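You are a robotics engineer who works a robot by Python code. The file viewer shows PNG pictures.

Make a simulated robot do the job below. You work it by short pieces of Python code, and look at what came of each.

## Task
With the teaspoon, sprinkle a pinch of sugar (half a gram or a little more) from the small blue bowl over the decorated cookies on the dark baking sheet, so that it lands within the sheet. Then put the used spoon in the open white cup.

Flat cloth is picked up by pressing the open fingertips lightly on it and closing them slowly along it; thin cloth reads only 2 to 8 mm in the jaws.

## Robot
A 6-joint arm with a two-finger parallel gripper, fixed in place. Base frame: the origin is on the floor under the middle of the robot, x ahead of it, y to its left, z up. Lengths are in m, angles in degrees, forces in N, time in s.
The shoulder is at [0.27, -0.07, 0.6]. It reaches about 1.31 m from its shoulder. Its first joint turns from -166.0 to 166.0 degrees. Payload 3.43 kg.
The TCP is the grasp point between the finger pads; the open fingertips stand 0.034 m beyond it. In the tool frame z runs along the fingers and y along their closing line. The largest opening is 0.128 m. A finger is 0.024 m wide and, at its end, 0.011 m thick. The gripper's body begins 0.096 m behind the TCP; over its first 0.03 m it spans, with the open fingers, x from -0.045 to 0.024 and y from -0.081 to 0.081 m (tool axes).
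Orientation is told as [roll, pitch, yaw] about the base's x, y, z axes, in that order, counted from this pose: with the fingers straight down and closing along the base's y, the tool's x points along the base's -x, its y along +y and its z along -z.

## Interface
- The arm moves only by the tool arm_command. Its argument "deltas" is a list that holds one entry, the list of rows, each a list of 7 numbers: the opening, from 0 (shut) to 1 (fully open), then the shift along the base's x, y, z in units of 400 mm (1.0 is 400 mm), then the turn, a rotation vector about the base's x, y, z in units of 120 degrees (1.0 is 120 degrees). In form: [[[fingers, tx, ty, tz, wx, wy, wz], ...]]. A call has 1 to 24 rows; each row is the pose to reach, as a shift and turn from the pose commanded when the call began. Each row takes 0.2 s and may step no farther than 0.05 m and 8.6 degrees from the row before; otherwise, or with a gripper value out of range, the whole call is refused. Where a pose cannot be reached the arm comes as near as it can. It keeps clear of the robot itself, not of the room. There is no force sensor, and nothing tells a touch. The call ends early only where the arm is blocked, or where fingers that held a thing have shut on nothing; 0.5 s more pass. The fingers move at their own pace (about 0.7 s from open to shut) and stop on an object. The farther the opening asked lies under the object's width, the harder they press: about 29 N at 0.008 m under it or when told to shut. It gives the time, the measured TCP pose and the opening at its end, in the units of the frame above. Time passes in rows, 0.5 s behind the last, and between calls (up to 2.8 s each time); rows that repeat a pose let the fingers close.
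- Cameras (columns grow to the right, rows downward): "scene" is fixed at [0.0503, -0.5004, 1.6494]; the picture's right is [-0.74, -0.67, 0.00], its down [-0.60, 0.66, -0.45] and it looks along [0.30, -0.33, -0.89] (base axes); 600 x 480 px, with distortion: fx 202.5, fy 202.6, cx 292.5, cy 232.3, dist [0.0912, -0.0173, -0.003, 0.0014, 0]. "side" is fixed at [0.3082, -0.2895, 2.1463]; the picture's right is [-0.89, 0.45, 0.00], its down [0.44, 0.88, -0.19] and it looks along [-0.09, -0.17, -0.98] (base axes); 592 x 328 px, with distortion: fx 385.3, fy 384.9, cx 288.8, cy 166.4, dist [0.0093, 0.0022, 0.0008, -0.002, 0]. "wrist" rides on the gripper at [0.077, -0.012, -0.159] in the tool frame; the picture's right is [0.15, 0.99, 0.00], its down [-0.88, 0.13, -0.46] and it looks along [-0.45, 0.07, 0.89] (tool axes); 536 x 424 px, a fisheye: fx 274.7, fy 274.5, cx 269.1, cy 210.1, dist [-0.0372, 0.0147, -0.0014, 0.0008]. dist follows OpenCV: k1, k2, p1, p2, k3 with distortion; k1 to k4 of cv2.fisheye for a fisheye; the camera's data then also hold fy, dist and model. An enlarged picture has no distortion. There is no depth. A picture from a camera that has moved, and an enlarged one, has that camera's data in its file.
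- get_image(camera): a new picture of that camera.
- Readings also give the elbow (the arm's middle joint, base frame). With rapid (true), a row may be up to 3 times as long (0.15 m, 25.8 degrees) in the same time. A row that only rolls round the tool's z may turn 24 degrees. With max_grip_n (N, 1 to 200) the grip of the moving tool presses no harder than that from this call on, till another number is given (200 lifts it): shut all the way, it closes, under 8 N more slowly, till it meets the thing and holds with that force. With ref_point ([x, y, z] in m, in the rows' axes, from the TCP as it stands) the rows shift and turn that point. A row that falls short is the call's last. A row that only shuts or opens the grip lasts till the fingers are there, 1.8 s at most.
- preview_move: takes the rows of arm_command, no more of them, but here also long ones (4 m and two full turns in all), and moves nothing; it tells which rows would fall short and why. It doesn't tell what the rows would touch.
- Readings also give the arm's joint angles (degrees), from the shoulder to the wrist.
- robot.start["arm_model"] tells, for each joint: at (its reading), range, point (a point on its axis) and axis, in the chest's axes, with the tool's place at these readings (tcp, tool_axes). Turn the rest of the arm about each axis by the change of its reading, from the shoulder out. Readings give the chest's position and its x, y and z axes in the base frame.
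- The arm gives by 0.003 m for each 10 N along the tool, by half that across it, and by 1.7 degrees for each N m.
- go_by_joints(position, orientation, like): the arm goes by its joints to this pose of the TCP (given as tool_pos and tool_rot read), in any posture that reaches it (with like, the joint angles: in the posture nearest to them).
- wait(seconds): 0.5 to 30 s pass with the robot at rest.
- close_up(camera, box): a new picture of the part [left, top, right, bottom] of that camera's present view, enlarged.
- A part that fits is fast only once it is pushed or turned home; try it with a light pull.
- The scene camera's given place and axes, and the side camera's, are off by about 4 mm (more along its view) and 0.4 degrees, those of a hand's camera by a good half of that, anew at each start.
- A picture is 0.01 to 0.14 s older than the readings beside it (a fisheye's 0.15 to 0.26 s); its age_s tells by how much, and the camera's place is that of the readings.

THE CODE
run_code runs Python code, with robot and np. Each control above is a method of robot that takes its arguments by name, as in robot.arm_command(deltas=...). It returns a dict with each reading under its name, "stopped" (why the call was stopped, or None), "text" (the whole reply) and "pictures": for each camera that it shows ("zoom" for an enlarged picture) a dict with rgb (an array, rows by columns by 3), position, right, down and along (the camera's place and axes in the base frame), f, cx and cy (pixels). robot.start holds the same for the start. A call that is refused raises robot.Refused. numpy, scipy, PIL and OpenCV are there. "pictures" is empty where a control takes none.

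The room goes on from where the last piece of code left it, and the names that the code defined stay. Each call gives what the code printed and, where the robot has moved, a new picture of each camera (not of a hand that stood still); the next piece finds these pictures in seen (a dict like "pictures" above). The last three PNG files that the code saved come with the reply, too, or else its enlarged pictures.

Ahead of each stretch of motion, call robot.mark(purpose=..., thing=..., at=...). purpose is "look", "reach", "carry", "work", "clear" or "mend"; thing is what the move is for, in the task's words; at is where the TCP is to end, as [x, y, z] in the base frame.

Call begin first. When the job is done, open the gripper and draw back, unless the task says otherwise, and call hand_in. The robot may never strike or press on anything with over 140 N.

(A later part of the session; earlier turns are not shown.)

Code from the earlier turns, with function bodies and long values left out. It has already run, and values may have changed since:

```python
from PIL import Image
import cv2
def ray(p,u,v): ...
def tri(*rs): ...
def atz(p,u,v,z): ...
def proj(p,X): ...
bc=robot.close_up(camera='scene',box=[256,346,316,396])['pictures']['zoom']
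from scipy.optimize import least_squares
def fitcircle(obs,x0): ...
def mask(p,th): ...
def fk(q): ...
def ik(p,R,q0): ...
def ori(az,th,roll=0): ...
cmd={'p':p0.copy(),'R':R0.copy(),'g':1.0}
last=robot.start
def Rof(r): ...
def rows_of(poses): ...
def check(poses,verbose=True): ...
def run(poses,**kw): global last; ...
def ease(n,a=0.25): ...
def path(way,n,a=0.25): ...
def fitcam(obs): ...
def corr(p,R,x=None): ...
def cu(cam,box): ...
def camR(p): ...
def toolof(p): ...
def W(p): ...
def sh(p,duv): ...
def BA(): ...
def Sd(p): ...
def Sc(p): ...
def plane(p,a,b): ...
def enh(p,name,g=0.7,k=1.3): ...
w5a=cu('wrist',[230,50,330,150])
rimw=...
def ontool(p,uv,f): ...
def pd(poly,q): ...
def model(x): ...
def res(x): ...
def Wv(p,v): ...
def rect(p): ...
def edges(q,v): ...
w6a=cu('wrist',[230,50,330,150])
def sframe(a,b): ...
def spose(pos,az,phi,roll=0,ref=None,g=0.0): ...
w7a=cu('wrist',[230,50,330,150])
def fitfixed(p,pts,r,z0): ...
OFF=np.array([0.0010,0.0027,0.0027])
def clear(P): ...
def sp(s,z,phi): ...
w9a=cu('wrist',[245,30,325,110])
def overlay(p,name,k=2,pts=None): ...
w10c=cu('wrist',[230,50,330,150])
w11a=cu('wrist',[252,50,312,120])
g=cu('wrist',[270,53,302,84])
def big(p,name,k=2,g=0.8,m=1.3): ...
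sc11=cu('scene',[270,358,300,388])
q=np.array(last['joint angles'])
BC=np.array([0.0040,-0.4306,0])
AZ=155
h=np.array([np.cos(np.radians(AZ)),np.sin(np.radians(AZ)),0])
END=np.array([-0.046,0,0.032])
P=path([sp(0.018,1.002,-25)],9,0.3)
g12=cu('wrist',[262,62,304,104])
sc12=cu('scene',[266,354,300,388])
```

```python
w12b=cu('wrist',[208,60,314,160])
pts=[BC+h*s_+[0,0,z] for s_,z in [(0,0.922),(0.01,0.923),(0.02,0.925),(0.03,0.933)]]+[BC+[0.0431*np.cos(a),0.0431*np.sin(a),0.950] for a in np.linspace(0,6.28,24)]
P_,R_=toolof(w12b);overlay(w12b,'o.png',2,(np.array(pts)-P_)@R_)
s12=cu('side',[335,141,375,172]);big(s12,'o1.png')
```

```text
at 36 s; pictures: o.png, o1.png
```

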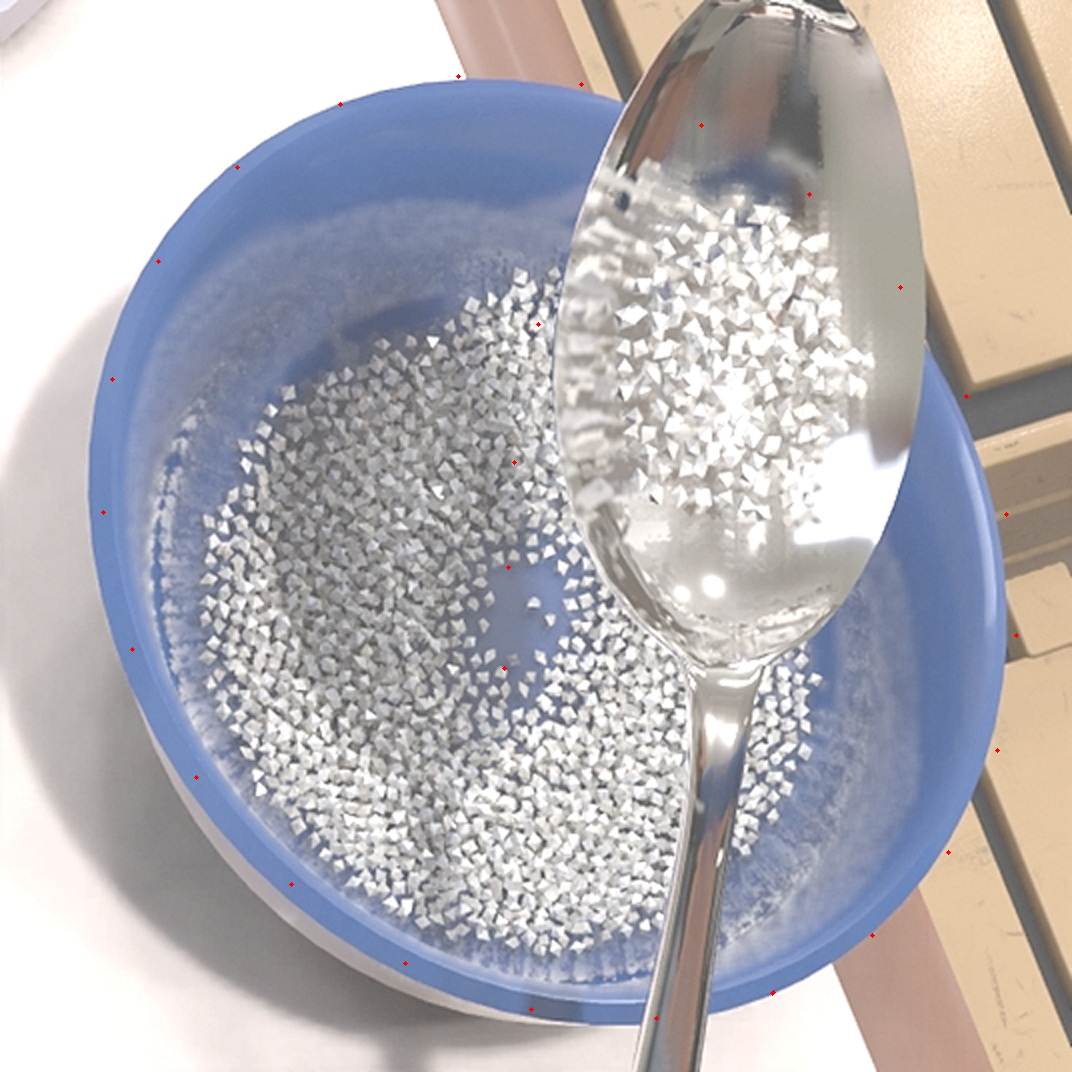

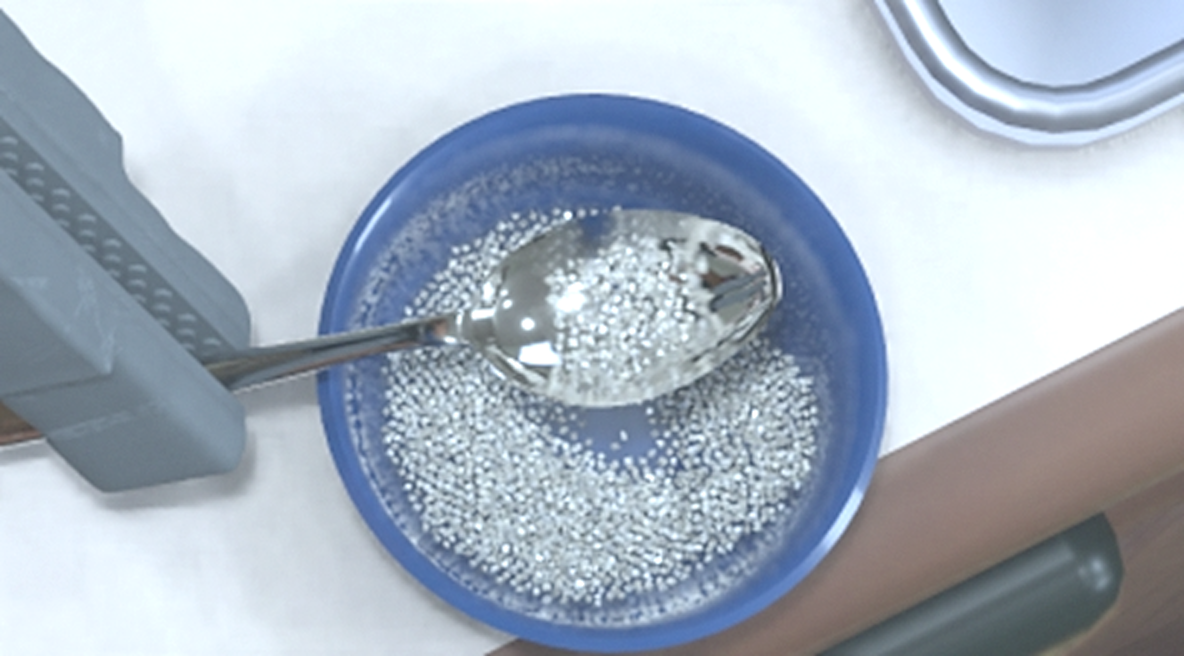

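```python
BC=np.array([0.0037,-0.4314,0]);OFF=np.array([0.0009,0.0018,0.0023])
AZ=160;h=np.array([np.cos(np.radians(172)),np.sin(np.radians(172)),0]);n=np.array([-h[1],h[0],0])
P=path([sp(0.016,0.972,0),sp(0.013,0.943,21)],9,0.3)
clear(P);check(P,False)
robot.mark(purpose='work',thing='sugar in the small blue bowl',at=[float(x) for x in sp(0.020,0.970,-3)[0]])
r13=run(P)
g13=cu('wrist',[235,40,335,140])
P=path([sp(0.0125,0.930,28.5),sp(0.016,0.9236,31),sp(0.021,0.925,27.5),sp(0.0260,0.9283,23.5),sp(0.030,0.934,19),sp(0.032,0.942,12.5),sp(0.030,0.953,5),sp(0.020,0.970,-3)],22,0.12)
clear(P);check(P,False)
r14=run(P)
g14=cu('wrist',[262,62,304,104]);big(g14,'o.png');big(g13,'o0.png',1)
big(cu('wrist',[205,25,365,165]),'o1.png',1)
```

```text
tip s 0.0173 z 1.0003 phi -24 clear 0.0141 at 32
tip s 0.0179 z 0.9962 phi -20 clear 0.0168 at 32
tip s 0.0184 z 0.9889 phi -13 clear 0.0206 at 11
tip s 0.0178 z 0.9799 phi -6 clear 0.0207 at 10
tip s 0.0155 z 0.9700 phi 1 clear 0.0184 at 8
tip s 0.0139 z 0.9598 phi 9 clear 0.0147 at 7
tip s 0.0135 z 0.9506 phi 16 clear 0.0115 at 7
tip s 0.0132 z 0.9449 phi 20 clear 0.0097 at 7
tip s 0.0130 z 0.9430 phi 21 clear 0.0091 at 7
every row is in reach
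clock: 38.7
tool_pos: [0.0671, -0.463, 1.0011]
tool_rot: [14.8, -14.4, -18.0]
finger_gap: 0.0066
joint angles: [123.0, -1.3, 0.0, 88.9, 10.3, 110.4, -104.8]
elbow: [0.2533, -0.0966, 1.1742]
joints allow a turn about the tool's z of: [270.0, -60.0]
chest position: [0.2699, -0.001, 0.5992]
chest axes: [[1.0, 0.0, -0.0008], [0.0, 1.0, 0.0016], [0.0008, -0.0016, 1.0]]
stopped None err [0.0011 0.0014 0.0013] [-0.1492  0.046   0.0718]
tip s 0.0126 z 0.9423 phi 21 clear 0.0087 at 7
tip s 0.0118 z 0.9401 phi 23 clear 0.0077 at 7
tip s 0.0115 z 0.9365 phi 25 clear 0.0063 at 7
tip s 0.0120 z 0.9324 phi 27 clear 0.0049 at 8
tip s 0.0134 z 0.9279 phi 29 clear 0.0039 at 8
tip s 0.0162 z 0.9234 phi 31 clear 0.0014 at 0
tip s 0.0196 z 0.9243 phi 29 clear 0.0014 at 0
tip s 0.0229 z 0.9260 phi 26 clear 0.0009 at 0
tip s 0.0258 z 0.9281 phi 24 clear 0.0009 at 0
tip s 0.0281 z 0.9309 phi 21 clear 0.0019 at 0
tip s 0.0300 z 0.9340 phi 19 clear 0.0026 at 0
tip s 0.0313 z 0.9369 phi 17 clear 0.0029 at 0
tip s 0.0318 z 0.9397 phi 14 clear 0.0037 at 11
tip s 0.0320 z 0.9427 phi 12 clear 0.0039 at 11
tip s 0.0319 z 0.9459 phi 10 clear 0.0042 at 11
tip s 0.0312 z 0.9493 phi 7 clear 0.0048 at 11
tip s 0.0300 z 0.9529 phi 5 clear 0.0056 at 11
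tip s 0.0282 z 0.9569 phi 3 clear 0.0069 at 11
tip s 0.0257 z 0.9615 phi 1 clear 0.0090 at 11
tip s 0.0228 z 0.9661 phi -1 clear 0.0115 at 10
tip s 0.0207 z 0.9690 phi -3 clear 0.0132 at 10
tip s 0.0200 z 0.9700 phi -3 clear 0.0138 at 10
every row is in reach
clock: 43.7
tool_pos: [0.0759, -0.4691, 0.99]
tool_rot: [15.4, 9.7, -18.2]
finger_gap: 0.0066
joint angles: [110.6, -2.6, 0.0, 91.2, -10.2, 106.4, -92.7]
elbow: [0.2611, -0.0883, 1.1736]
joints allow a turn about the tool's z of: [260.0, -80.0]
chest position: [0.27, -0.001, 0.5991]
chest axes: [[1.0, 0.0, -0.001], [0.0, 1.0, 0.0016], [0.001, -0.0016, 1.0]]
stopped None err [0.0009 0.0001 0.002 ] [-0.2841  0.209   0.0023]
at 44 s; pictures: scene, wrist, side, o.png, o0.png, o1.png
```

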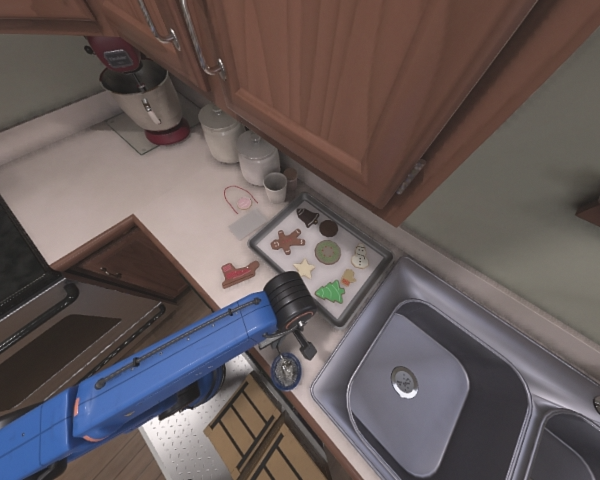

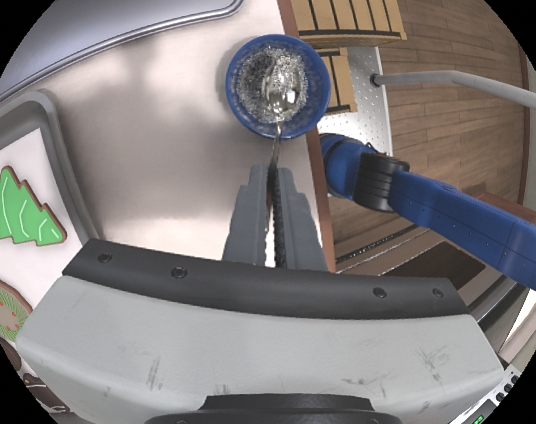

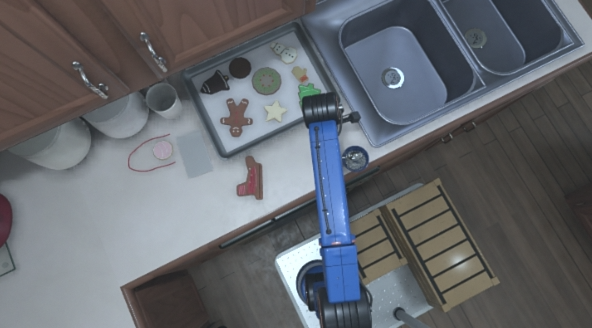

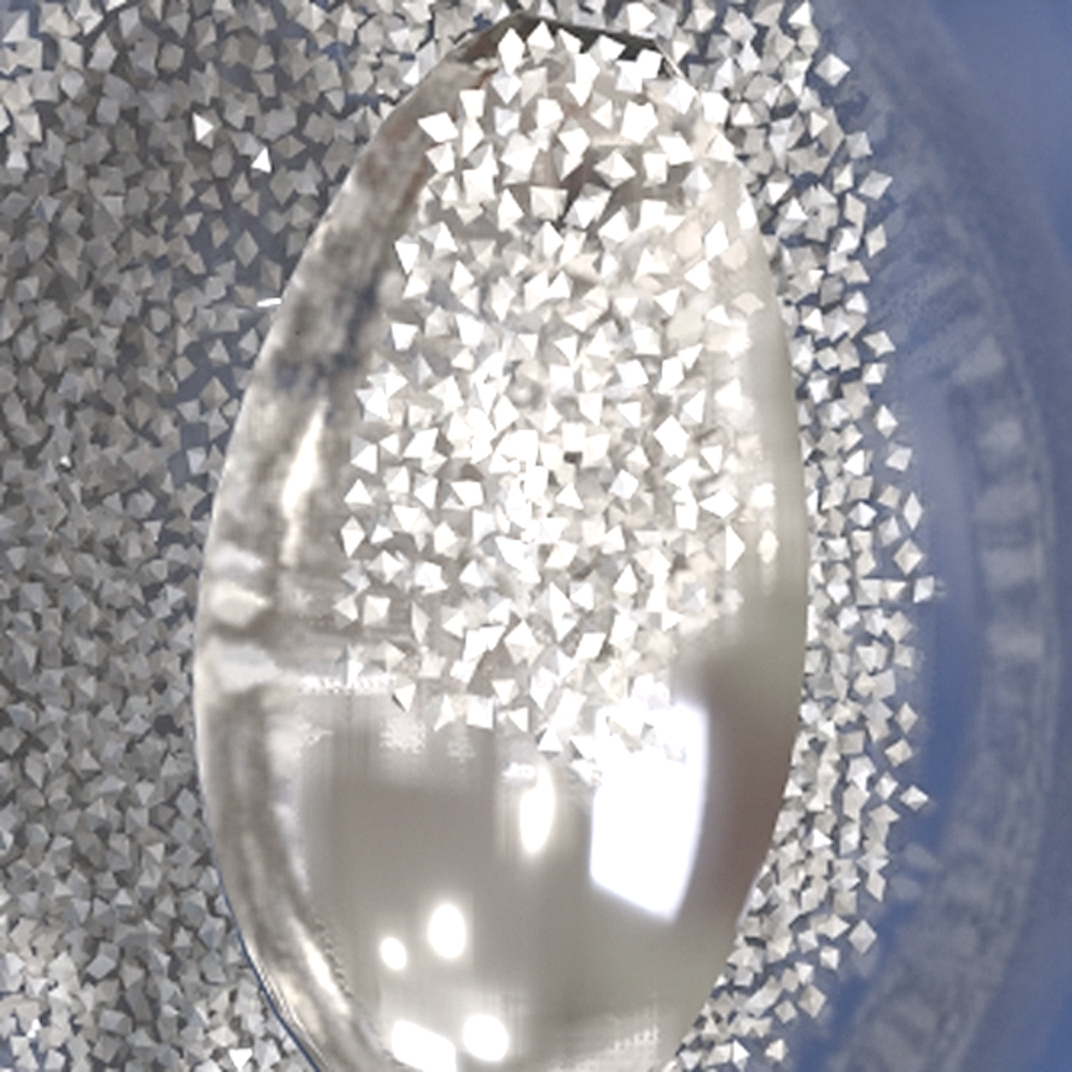

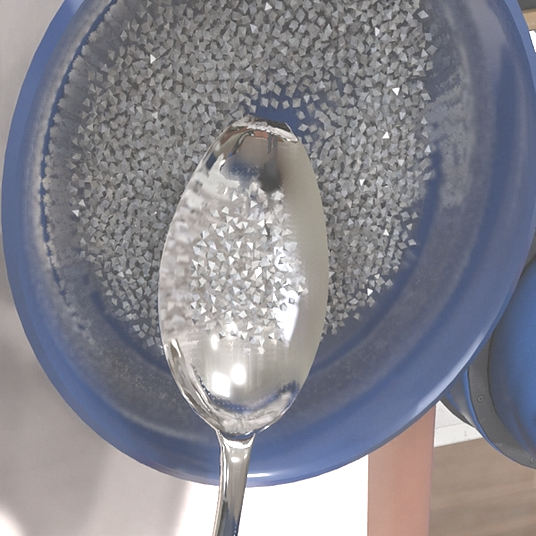

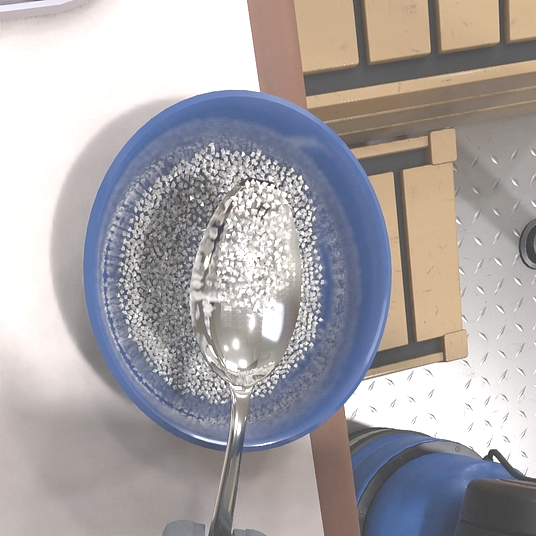

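```python
def crop(p,box,name,k=4,g=1.0,m=1.0):
    a=p['rgb'][box[1]:box[3],box[0]:box[2]]
    Image.fromarray(cv2.resize(np.clip(255*m*(a/255.)**g,0,255).astype(np.uint8),None,fx=k,fy=k,interpolation=cv2.INTER_LANCZOS4)).save(name)
crop(g14,(150,0,400,400),'o.png',3,1.5,1.3)
crop(g12,(135,180,385,490),'o1.png',4,1.3,1.4)
crop(w12b,(190,230,350,390),'o2.png',6,1.0,1.5)
print(w12b['f'],(BC+[0,0,0.923]-W(w12b)['position'])@w12b['along'])
```

```text
1204.9 0.24276672270095204
at 44 s; pictures: o.png, o1.png, o2.png
```

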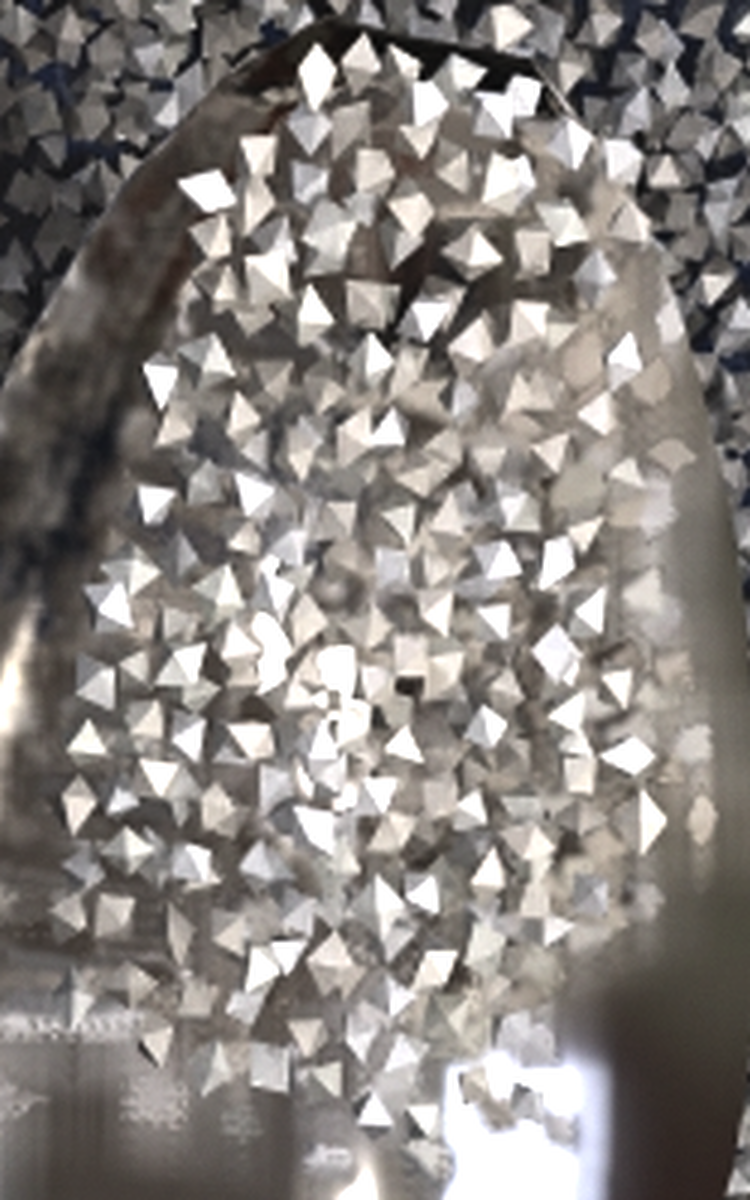

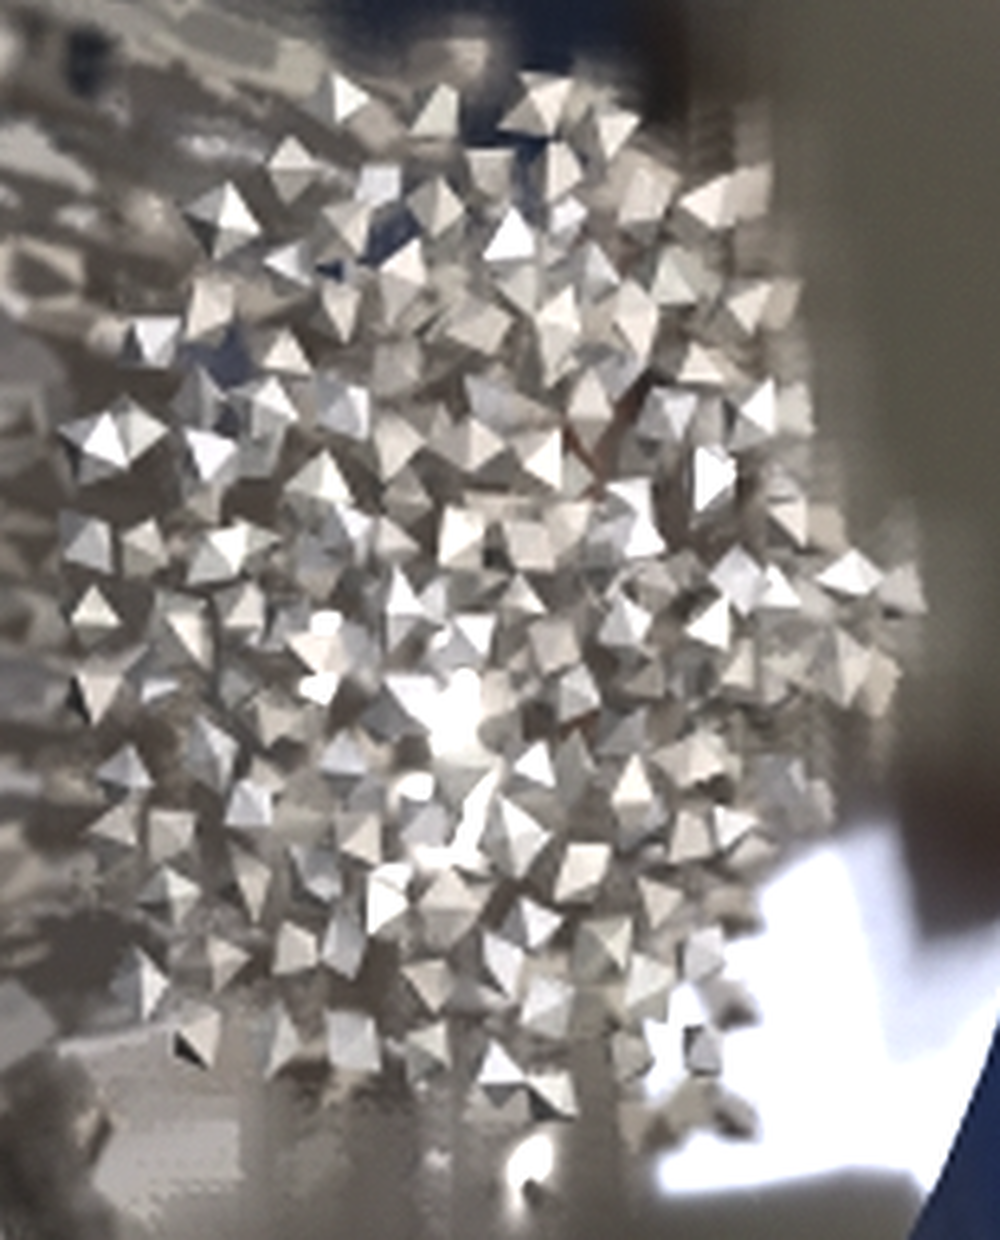

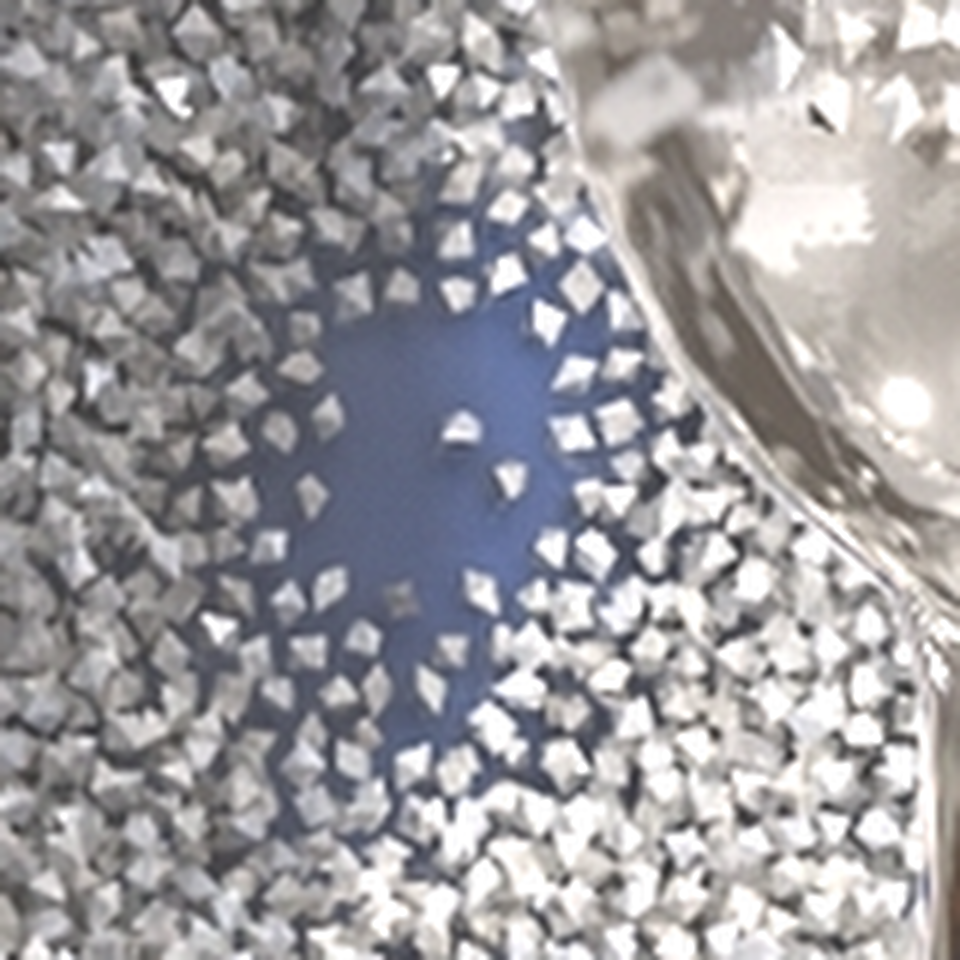

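```python
rw=fitfixed(W(w12b),[(44,245),(60,160),(120,82),(235,39),(300,46),(470,195),(503,290),(490,385),(440,465),(380,498),(300,513),(200,490),(120,425),(65,335)],0.0431,0.95);print(rw)
rs=fitfixed(Sd(s12),[(159.5,185),(180,115),(240,60),(300,46.5),(370,65),(425,118),(444,190),(425,260),(380,307),(220,303),(175,250)],0.0431,0.95);print(rs)
def fitz(p,pts,z):
    s=least_squares(lambda x:[np.hypot(*(atz(p,u,v,z)[:2]-x[:2]))-x[2] for u,v in pts],[0,-0.43,0.043]);return s.x
cs_=fitz(Sd(s12),[(159.5,185),(180,115),(240,60),(300,46.5),(370,65),(425,118),(444,190),(425,260),(380,307),(220,303),(175,250)],0.95);print(cs_)
def moved(p,d): q=dict(p);q['position']=p['position']+d;return q
A=moved(W(w12b),BC+[0,0,0.95]-rw[0]);B=moved(Sd(s12),BC-np.r_[cs_[:2],0])
def ortho(p,z,half=0.045,N=720):
    U,V=np.meshgrid(np.linspace(-half,half,N),np.linspace(half,-half,N));X=np.c_[U.ravel()+BC[0],V.ravel()+BC[1],np.full(N*N,z)]
    return cv2.remap(p['rgb'],proj(p,X).reshape(N,N,2).astype(np.float32),None,cv2.INTER_CUBIC)
Image.fromarray(np.clip(1.5*np.hstack([ortho(A,0.923,0.02,560),ortho(B,0.923,0.02,560)]),0,255).astype(np.uint8)).save('o.png')
sc14=cu('scene',[256,346,316,396])
Image.fromarray(np.clip(1.3*np.hstack([ortho(Sc(bc),0.95,0.05,560),ortho(Sc(sc14),0.95,0.05,560)]),0,255).astype(np.uint8)).save('o1.png')
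for p in (A,B): d=BC+[0,0,0.923]-p['position'];print(d[:2]/d[2])
```

```text
(array([ 0.0042, -0.4317,  0.9497]), array([ 0.0001, -0.    , -0.0002,  0.0003,  0.0005, -0.0009,  0.0003,
       -0.0001,  0.0004, -0.0003,  0.0001,  0.0005, -0.0002, -0.0005]))
(array([ 0.0026, -0.4298,  0.9532]), array([-0.0003, -0.0008, -0.0002,  0.0004,  0.0005,  0.0003, -0.0004,
       -0.0005, -0.0001,  0.0008,  0.0002]))
[ 0.0017 -0.4301  0.0432]
[ 0.2832 -0.4322]
[0.2485 0.1135]
at 44 s; pictures: o.png, o1.png
```

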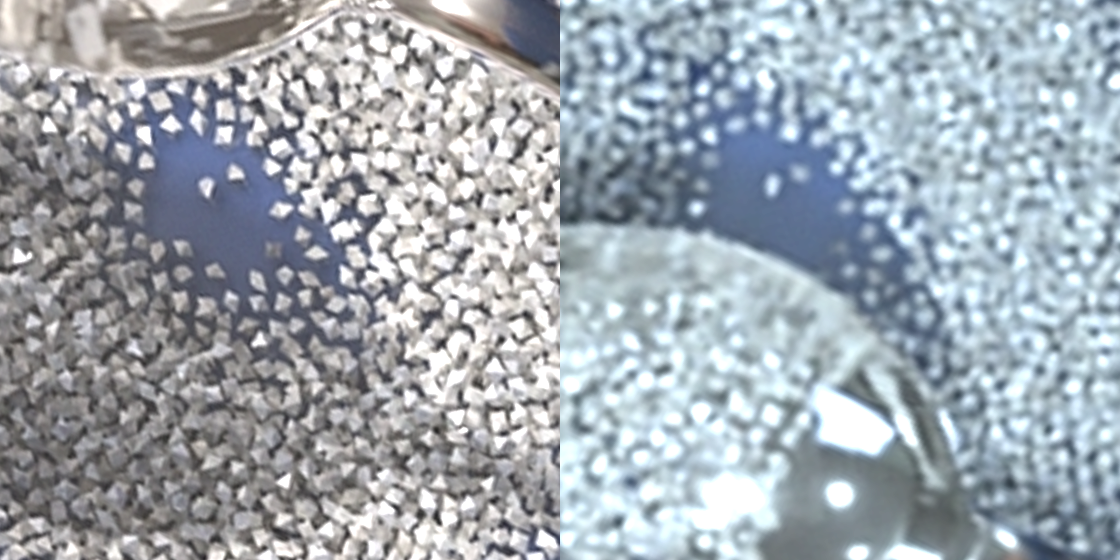

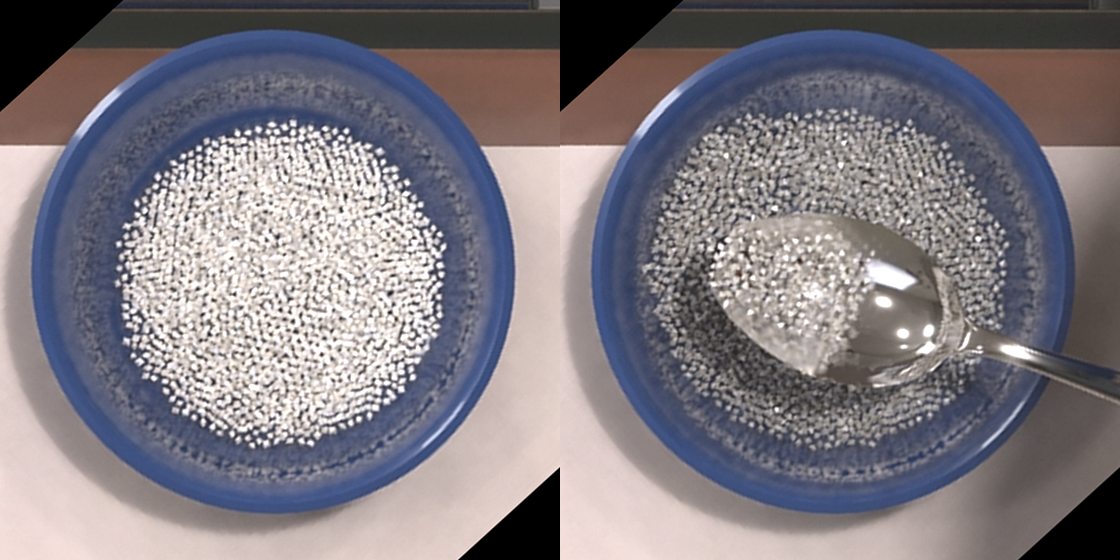

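```python
def pol(r,a,z,az,phi): return spose(BC+[r*np.cos(np.radians(a)),r*np.sin(np.radians(a)),z],az,phi)
P1=path([pol(0.018,150,1.006,150,-28)],7,0.35)
sv=dict(cmd);cmd['p'],cmd['R']=P1[-1][0],P1[-1][1]
P2=path([pol(0.016,120,0.973,131,0),pol(0.015,82,0.943,116,21)],10,0.3)
cmd.update(sv)
P=P1+[P1[-1]]*2+P2
clear(P);check(P);print([round((p+OFF+R@END)[2],3) for p,R,_ in P])
robot.mark(purpose='work',thing='sugar in the small blue bowl',at=[float(x) for x in P[-1][0]])
r15=run(P)
g15=cu('wrist',[262,62,304,104]);big(g15,'o.png',2,1,1.2)
w15b=cu('wrist',[205,25,365,165]);big(w15b,'o1.png',2,1,1.3)
```

```text
tip s 0.0203 z 0.9716 phi -4 clear 0.0141 at 10
tip s 0.0210 z 0.9764 phi -7 clear 0.0149 at 11
tip s 0.0212 z 0.9841 phi -13 clear 0.0156 at 11
tip s 0.0205 z 0.9921 phi -18 clear 0.0140 at 32
tip s 0.0188 z 0.9997 phi -24 clear 0.0124 at 32
tip s 0.0173 z 1.0044 phi -27 clear 0.0118 at 32
tip s 0.0167 z 1.0060 phi -28 clear 0.0116 at 32
tip s 0.0167 z 1.0060 phi -28 clear 0.0116 at 32
tip s 0.0167 z 1.0060 phi -28 clear 0.0116 at 32
tip s 0.0167 z 1.0049 phi -27 clear 0.0125 at 32
tip s 0.0167 z 1.0013 phi -23 clear 0.0151 at 32
tip s 0.0159 z 0.9950 phi -17 clear 0.0194 at 32
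tip s 0.0141 z 0.9867 phi -10 clear 0.0226 at 10
tip s 0.0114 z 0.9776 phi -3 clear 0.0212 at 9
tip s 0.0081 z 0.9678 phi 4 clear 0.0183 at 8
tip s 0.0048 z 0.9580 phi 10 clear 0.0146 at 7
tip s 0.0021 z 0.9497 phi 16 clear 0.0113 at 7
tip s 0.0005 z 0.9447 phi 20 clear 0.0093 at 7
tip s -0.0000 z 0.9430 phi 21 clear 0.0086 at 7
[ 0.075 -0.47   0.988] step 0.001 1.2 [110.  -2.  91. -11. 106. -92.] wr [ 0.1  -0.55  1.22] el [ 0.26 -0.09  1.17] g 0.00
[ 0.074 -0.471  0.987] step 0.002 3.6 [109.  -2.  92. -14. 107. -89.] wr [ 0.11 -0.56  1.22] el [ 0.26 -0.09  1.17] g 0.00
[ 0.073 -0.473  0.985] step 0.003 5.7 [107.  -1.  92. -18. 108. -85.] wr [ 0.12 -0.57  1.21] el [ 0.26 -0.1   1.17] g 0.00
[ 0.072 -0.475  0.983] step 0.003 5.9 [105.  -0.  92. -22. 109. -80.] wr [ 0.14 -0.58  1.2 ] el [ 0.26 -0.11  1.17] g 0.00
[ 0.071 -0.476  0.981] step 0.003 5.7 [103.   0.  93. -25. 110. -76.] wr [ 0.15 -0.59  1.19] el [ 0.26 -0.12  1.17] g 0.00
[ 0.071 -0.478  0.98 ] step 0.002 3.6 [102.   1.  93. -28. 111. -74.] wr [ 0.16 -0.6   1.18] el [ 0.26 -0.12  1.17] g 0.00
[ 0.07  -0.478  0.98 ] step 0.001 1.2 [102.   1.  93. -28. 111. -73.] wr [ 0.16 -0.61  1.18] el [ 0.26 -0.13  1.17] g 0.00
[ 0.07  -0.478  0.98 ] step 0.000 0.0 [102.   1.  93. -28. 111. -73.] wr [ 0.16 -0.61  1.18] el [ 0.26 -0.13  1.17] g 0.00
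[ 0.07  -0.478  0.98 ] step 0.000 0.0 [102.   1.  93. -28. 111. -73.] wr [ 0.16 -0.61  1.18] el [ 0.26 -0.13  1.17] g 0.00
[ 0.07  -0.479  0.981] step 0.002 1.4 [102.   1.  93. -27. 111. -73.] wr [ 0.15 -0.61  1.18] el [ 0.26 -0.13  1.17] g 0.00
[ 0.069 -0.483  0.984] step 0.005 4.3 [104.   2.  91. -24. 112. -73.] wr [ 0.13 -0.61  1.19] el [ 0.25 -0.13  1.17] g 0.00
[ 0.066 -0.489  0.988] step 0.007 7.2 [107.   2.  88. -18. 112. -72.] wr [ 0.11 -0.6   1.21] el [ 0.25 -0.14  1.17] g 0.00
[ 0.062 -0.494  0.992] step 0.008 8.5 [111.   3.  86. -11. 112. -71.] wr [ 0.07 -0.59  1.22] el [ 0.24 -0.14  1.17] g 0.00
[ 0.058 -0.497  0.995] step 0.006 8.4 [115.   2.  85.  -4. 110. -69.] wr [ 0.04 -0.57  1.23] el [ 0.24 -0.13  1.17] g 0.00
[ 0.053 -0.497  0.997] step 0.005 8.3 [118.   2.  86.   3. 108. -68.] wr [ 0.01 -0.55  1.24] el [ 0.24 -0.12  1.17] g 0.00
[ 0.047 -0.497  0.999] step 0.006 8.5 [122.   1.  87.  10. 105. -67.] wr [-0.02 -0.52  1.24] el [ 0.24 -0.11  1.17] g 0.00
[ 0.041 -0.496  1.   ] step 0.006 7.2 [126.  -1.  88.  15. 102. -66.] wr [-0.04 -0.49  1.24] el [ 0.25 -0.1   1.17] g 0.00
[ 0.038 -0.495  1.   ] step 0.004 4.3 [128.  -1.  89.  18. 101. -66.] wr [-0.05 -0.48  1.24] el [ 0.25 -0.09  1.17] g 0.00
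[ 0.037 -0.495  1.   ] step 0.001 1.4 [128.  -2.  90.  19. 100. -66.] wr [-0.05 -0.47  1.23] el [ 0.25 -0.09  1.17] g 0.00
every row is in reach
[np.float64(0.951), np.float64(0.948), np.float64(0.943), np.float64(0.938), np.float64(0.934), np.float64(0.932), np.float64(0.931), np.float64(0.931), np.float64(0.931), np.float64(0.932), np.float64(0.937), np.float64(0.944), np.float64(0.952), np.float64(0.959), np.float64(0.966), np.float64(0.973), np.float64(0.979), np.float64(0.983), np.float64(0.984)]
clock: 47.7
tool_pos: [0.0359, -0.4932, 1.0021]
tool_rot: [15.1, -14.4, -62.3]
finger_gap: 0.0066
joint angles: [128.6, -1.9, 0.0, 89.5, 19.2, 100.4, -66.2]
elbow: [0.2537, -0.0901, 1.1715]
joints allow a turn about the tool's z of: [230.0, -100.0]
chest position: [0.2699, -0.001, 0.5992]
chest axes: [[1.0, 0.0, -0.0008], [0.0, 1.0, 0.0015], [0.0008, -0.0015, 1.0]]
stopped None err [-0.0008  0.0018  0.0023] [ 0.0605 -0.1201 -0.1536]
at 48 s; pictures: scene, wrist, side, o.png, o1.png
```

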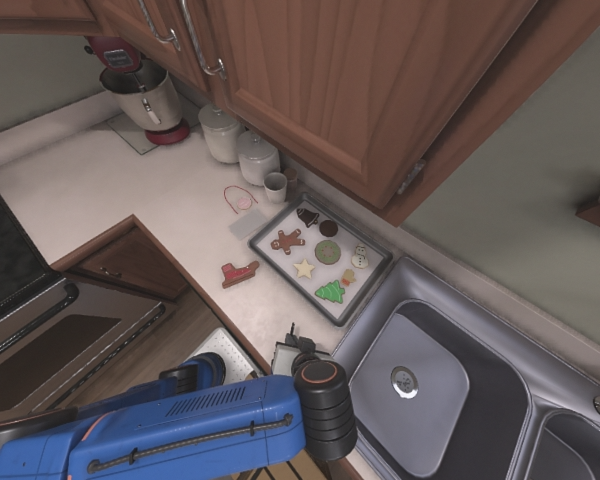

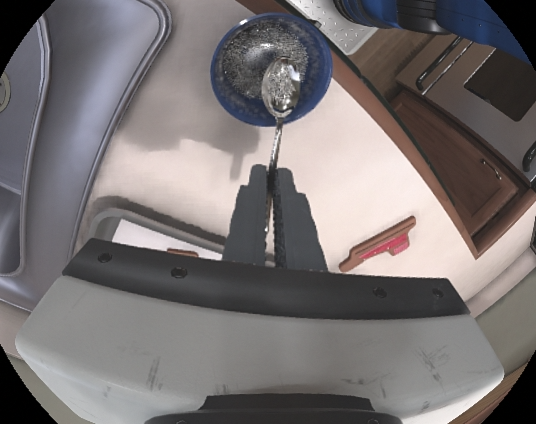

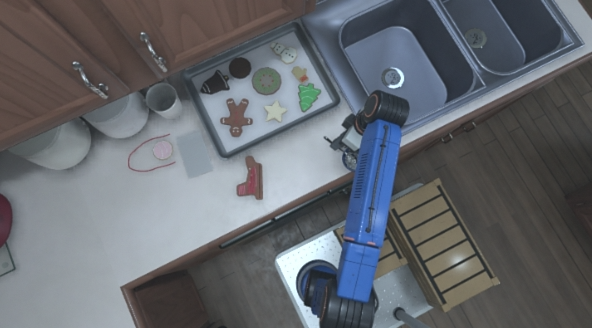

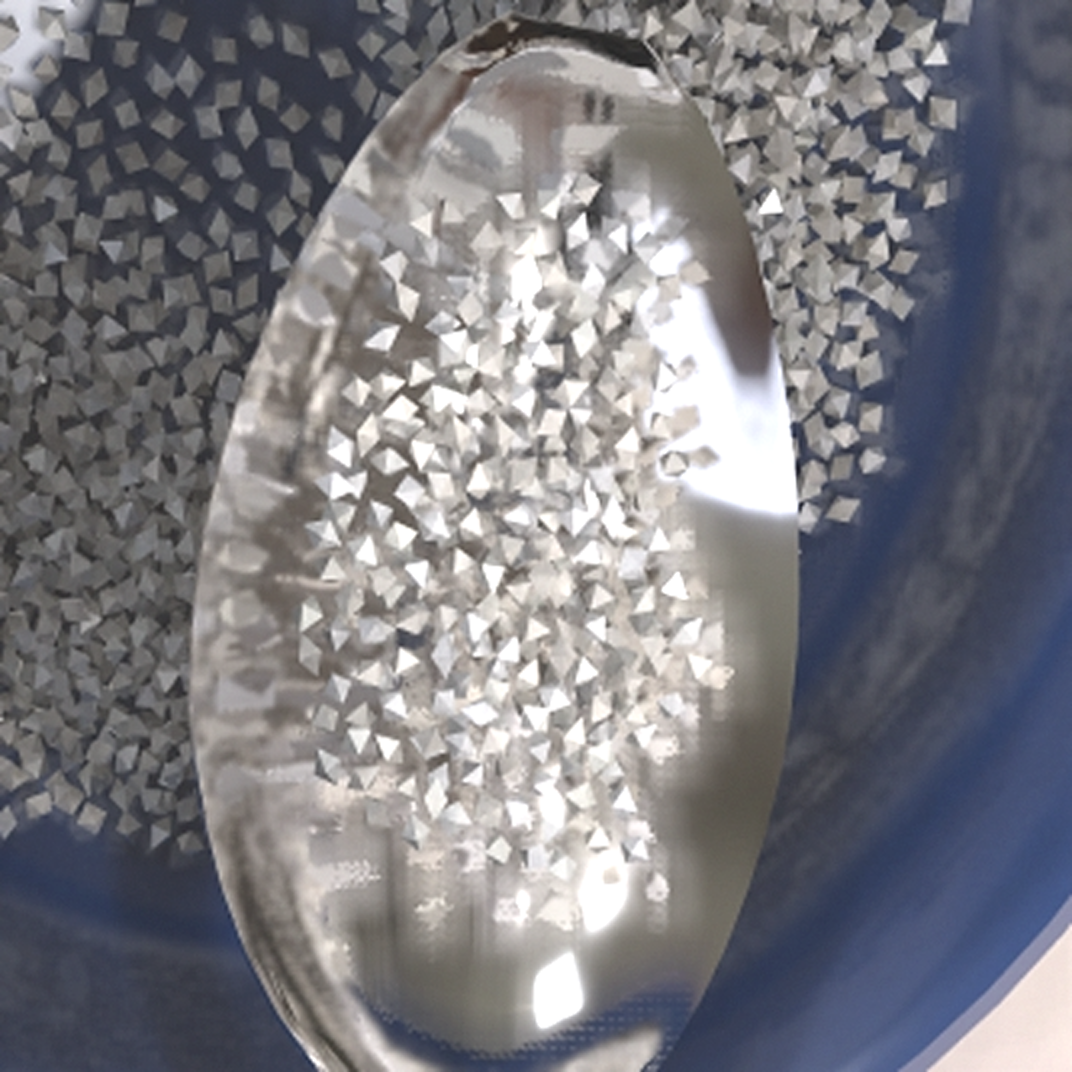

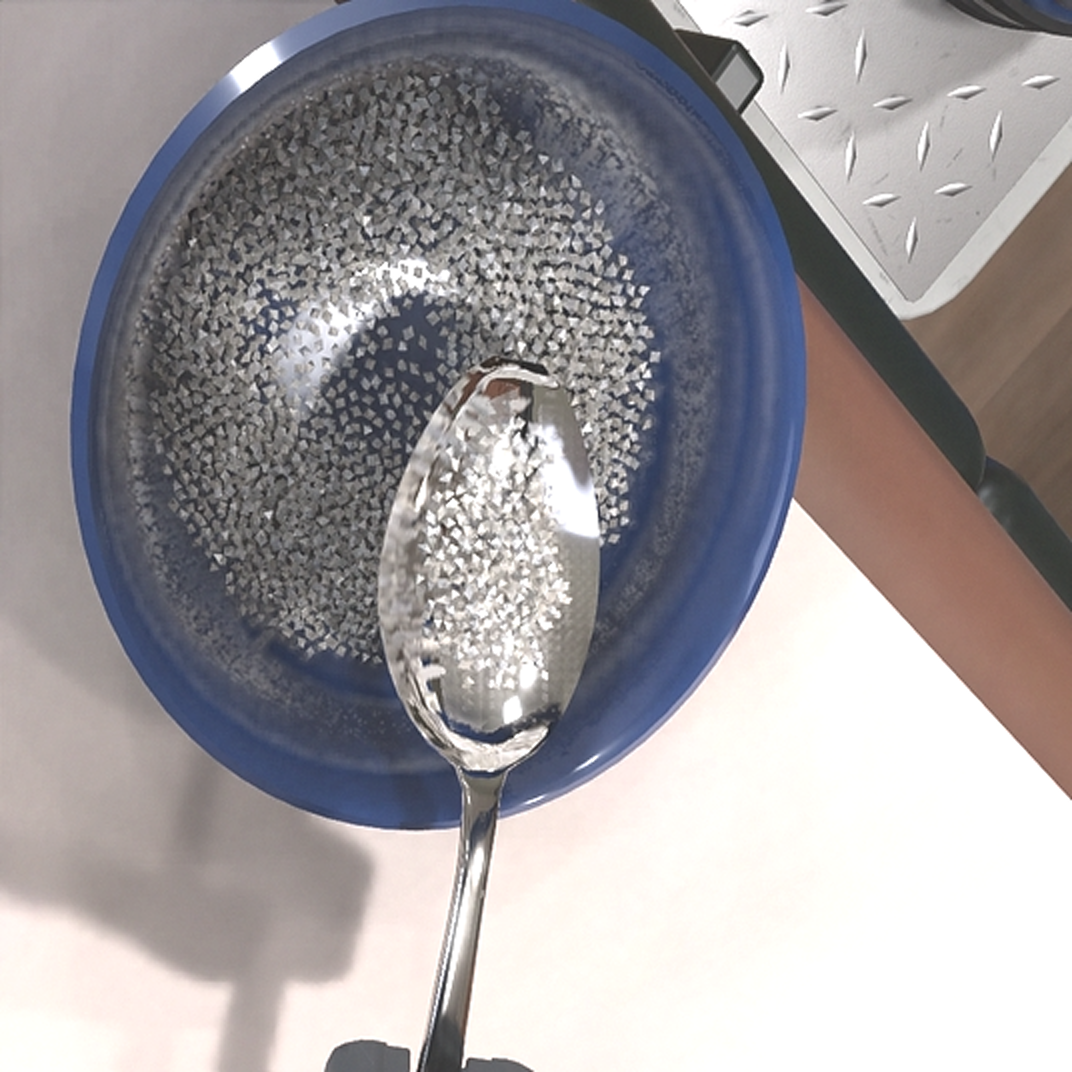

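```python
def canon(p,ref=None):
    ref=w5a if ref is None else ref;k=p['f']/ref['f']/2
    U,V=np.meshgrid(np.arange(330,770)+0.,np.arange(80,900)+0.)
    return cv2.remap(p['rgb'],((U-2*ref['cx'])*k+p['cx']).astype(np.float32),((V-2*ref['cy'])*k+p['cy']).astype(np.float32),cv2.INTER_CUBIC)
seq=[(10,w5a),(11.8,w6a),(15.4,w7a),(19.4,w9a),(28,w10c),(34.3,w11a),(36.4,g12),(38.7,g13),(43.7,g14),(47.7,g15)]
def strip(seq,name):
    ims=[]
    for t,p in seq:
        a=canon(p).copy()
        cv2.polylines(a,[(np.array(rimw)*2-[330,80]).astype(np.int32)],True,(255,0,0),1)
        cv2.putText(a,str(t),(5,25),0,0.8,(255,255,0),2);ims.append(a)
    Image.fromarray(np.hstack(ims)).save(name)
strip([seq[2],seq[4],seq[5]],'o.png');strip([seq[6],seq[8],seq[9]],'o1.png')
rows=[]
for t,p in seq:
    a=canon(p)[360:390];a=np.hstack([a[:,10:70],a[:,360:420]]);a=cv2.resize(a,None,fx=8,fy=3,interpolation=cv2.INTER_CUBIC);cv2.putText(a,str(t),(5,25),0,0.8,(255,255,0),2);rows.append(a)
Image.fromarray(np.vstack(rows)).save('o2.png')
```

```text
at 48 s; pictures: o.png, o1.png, o2.png
```

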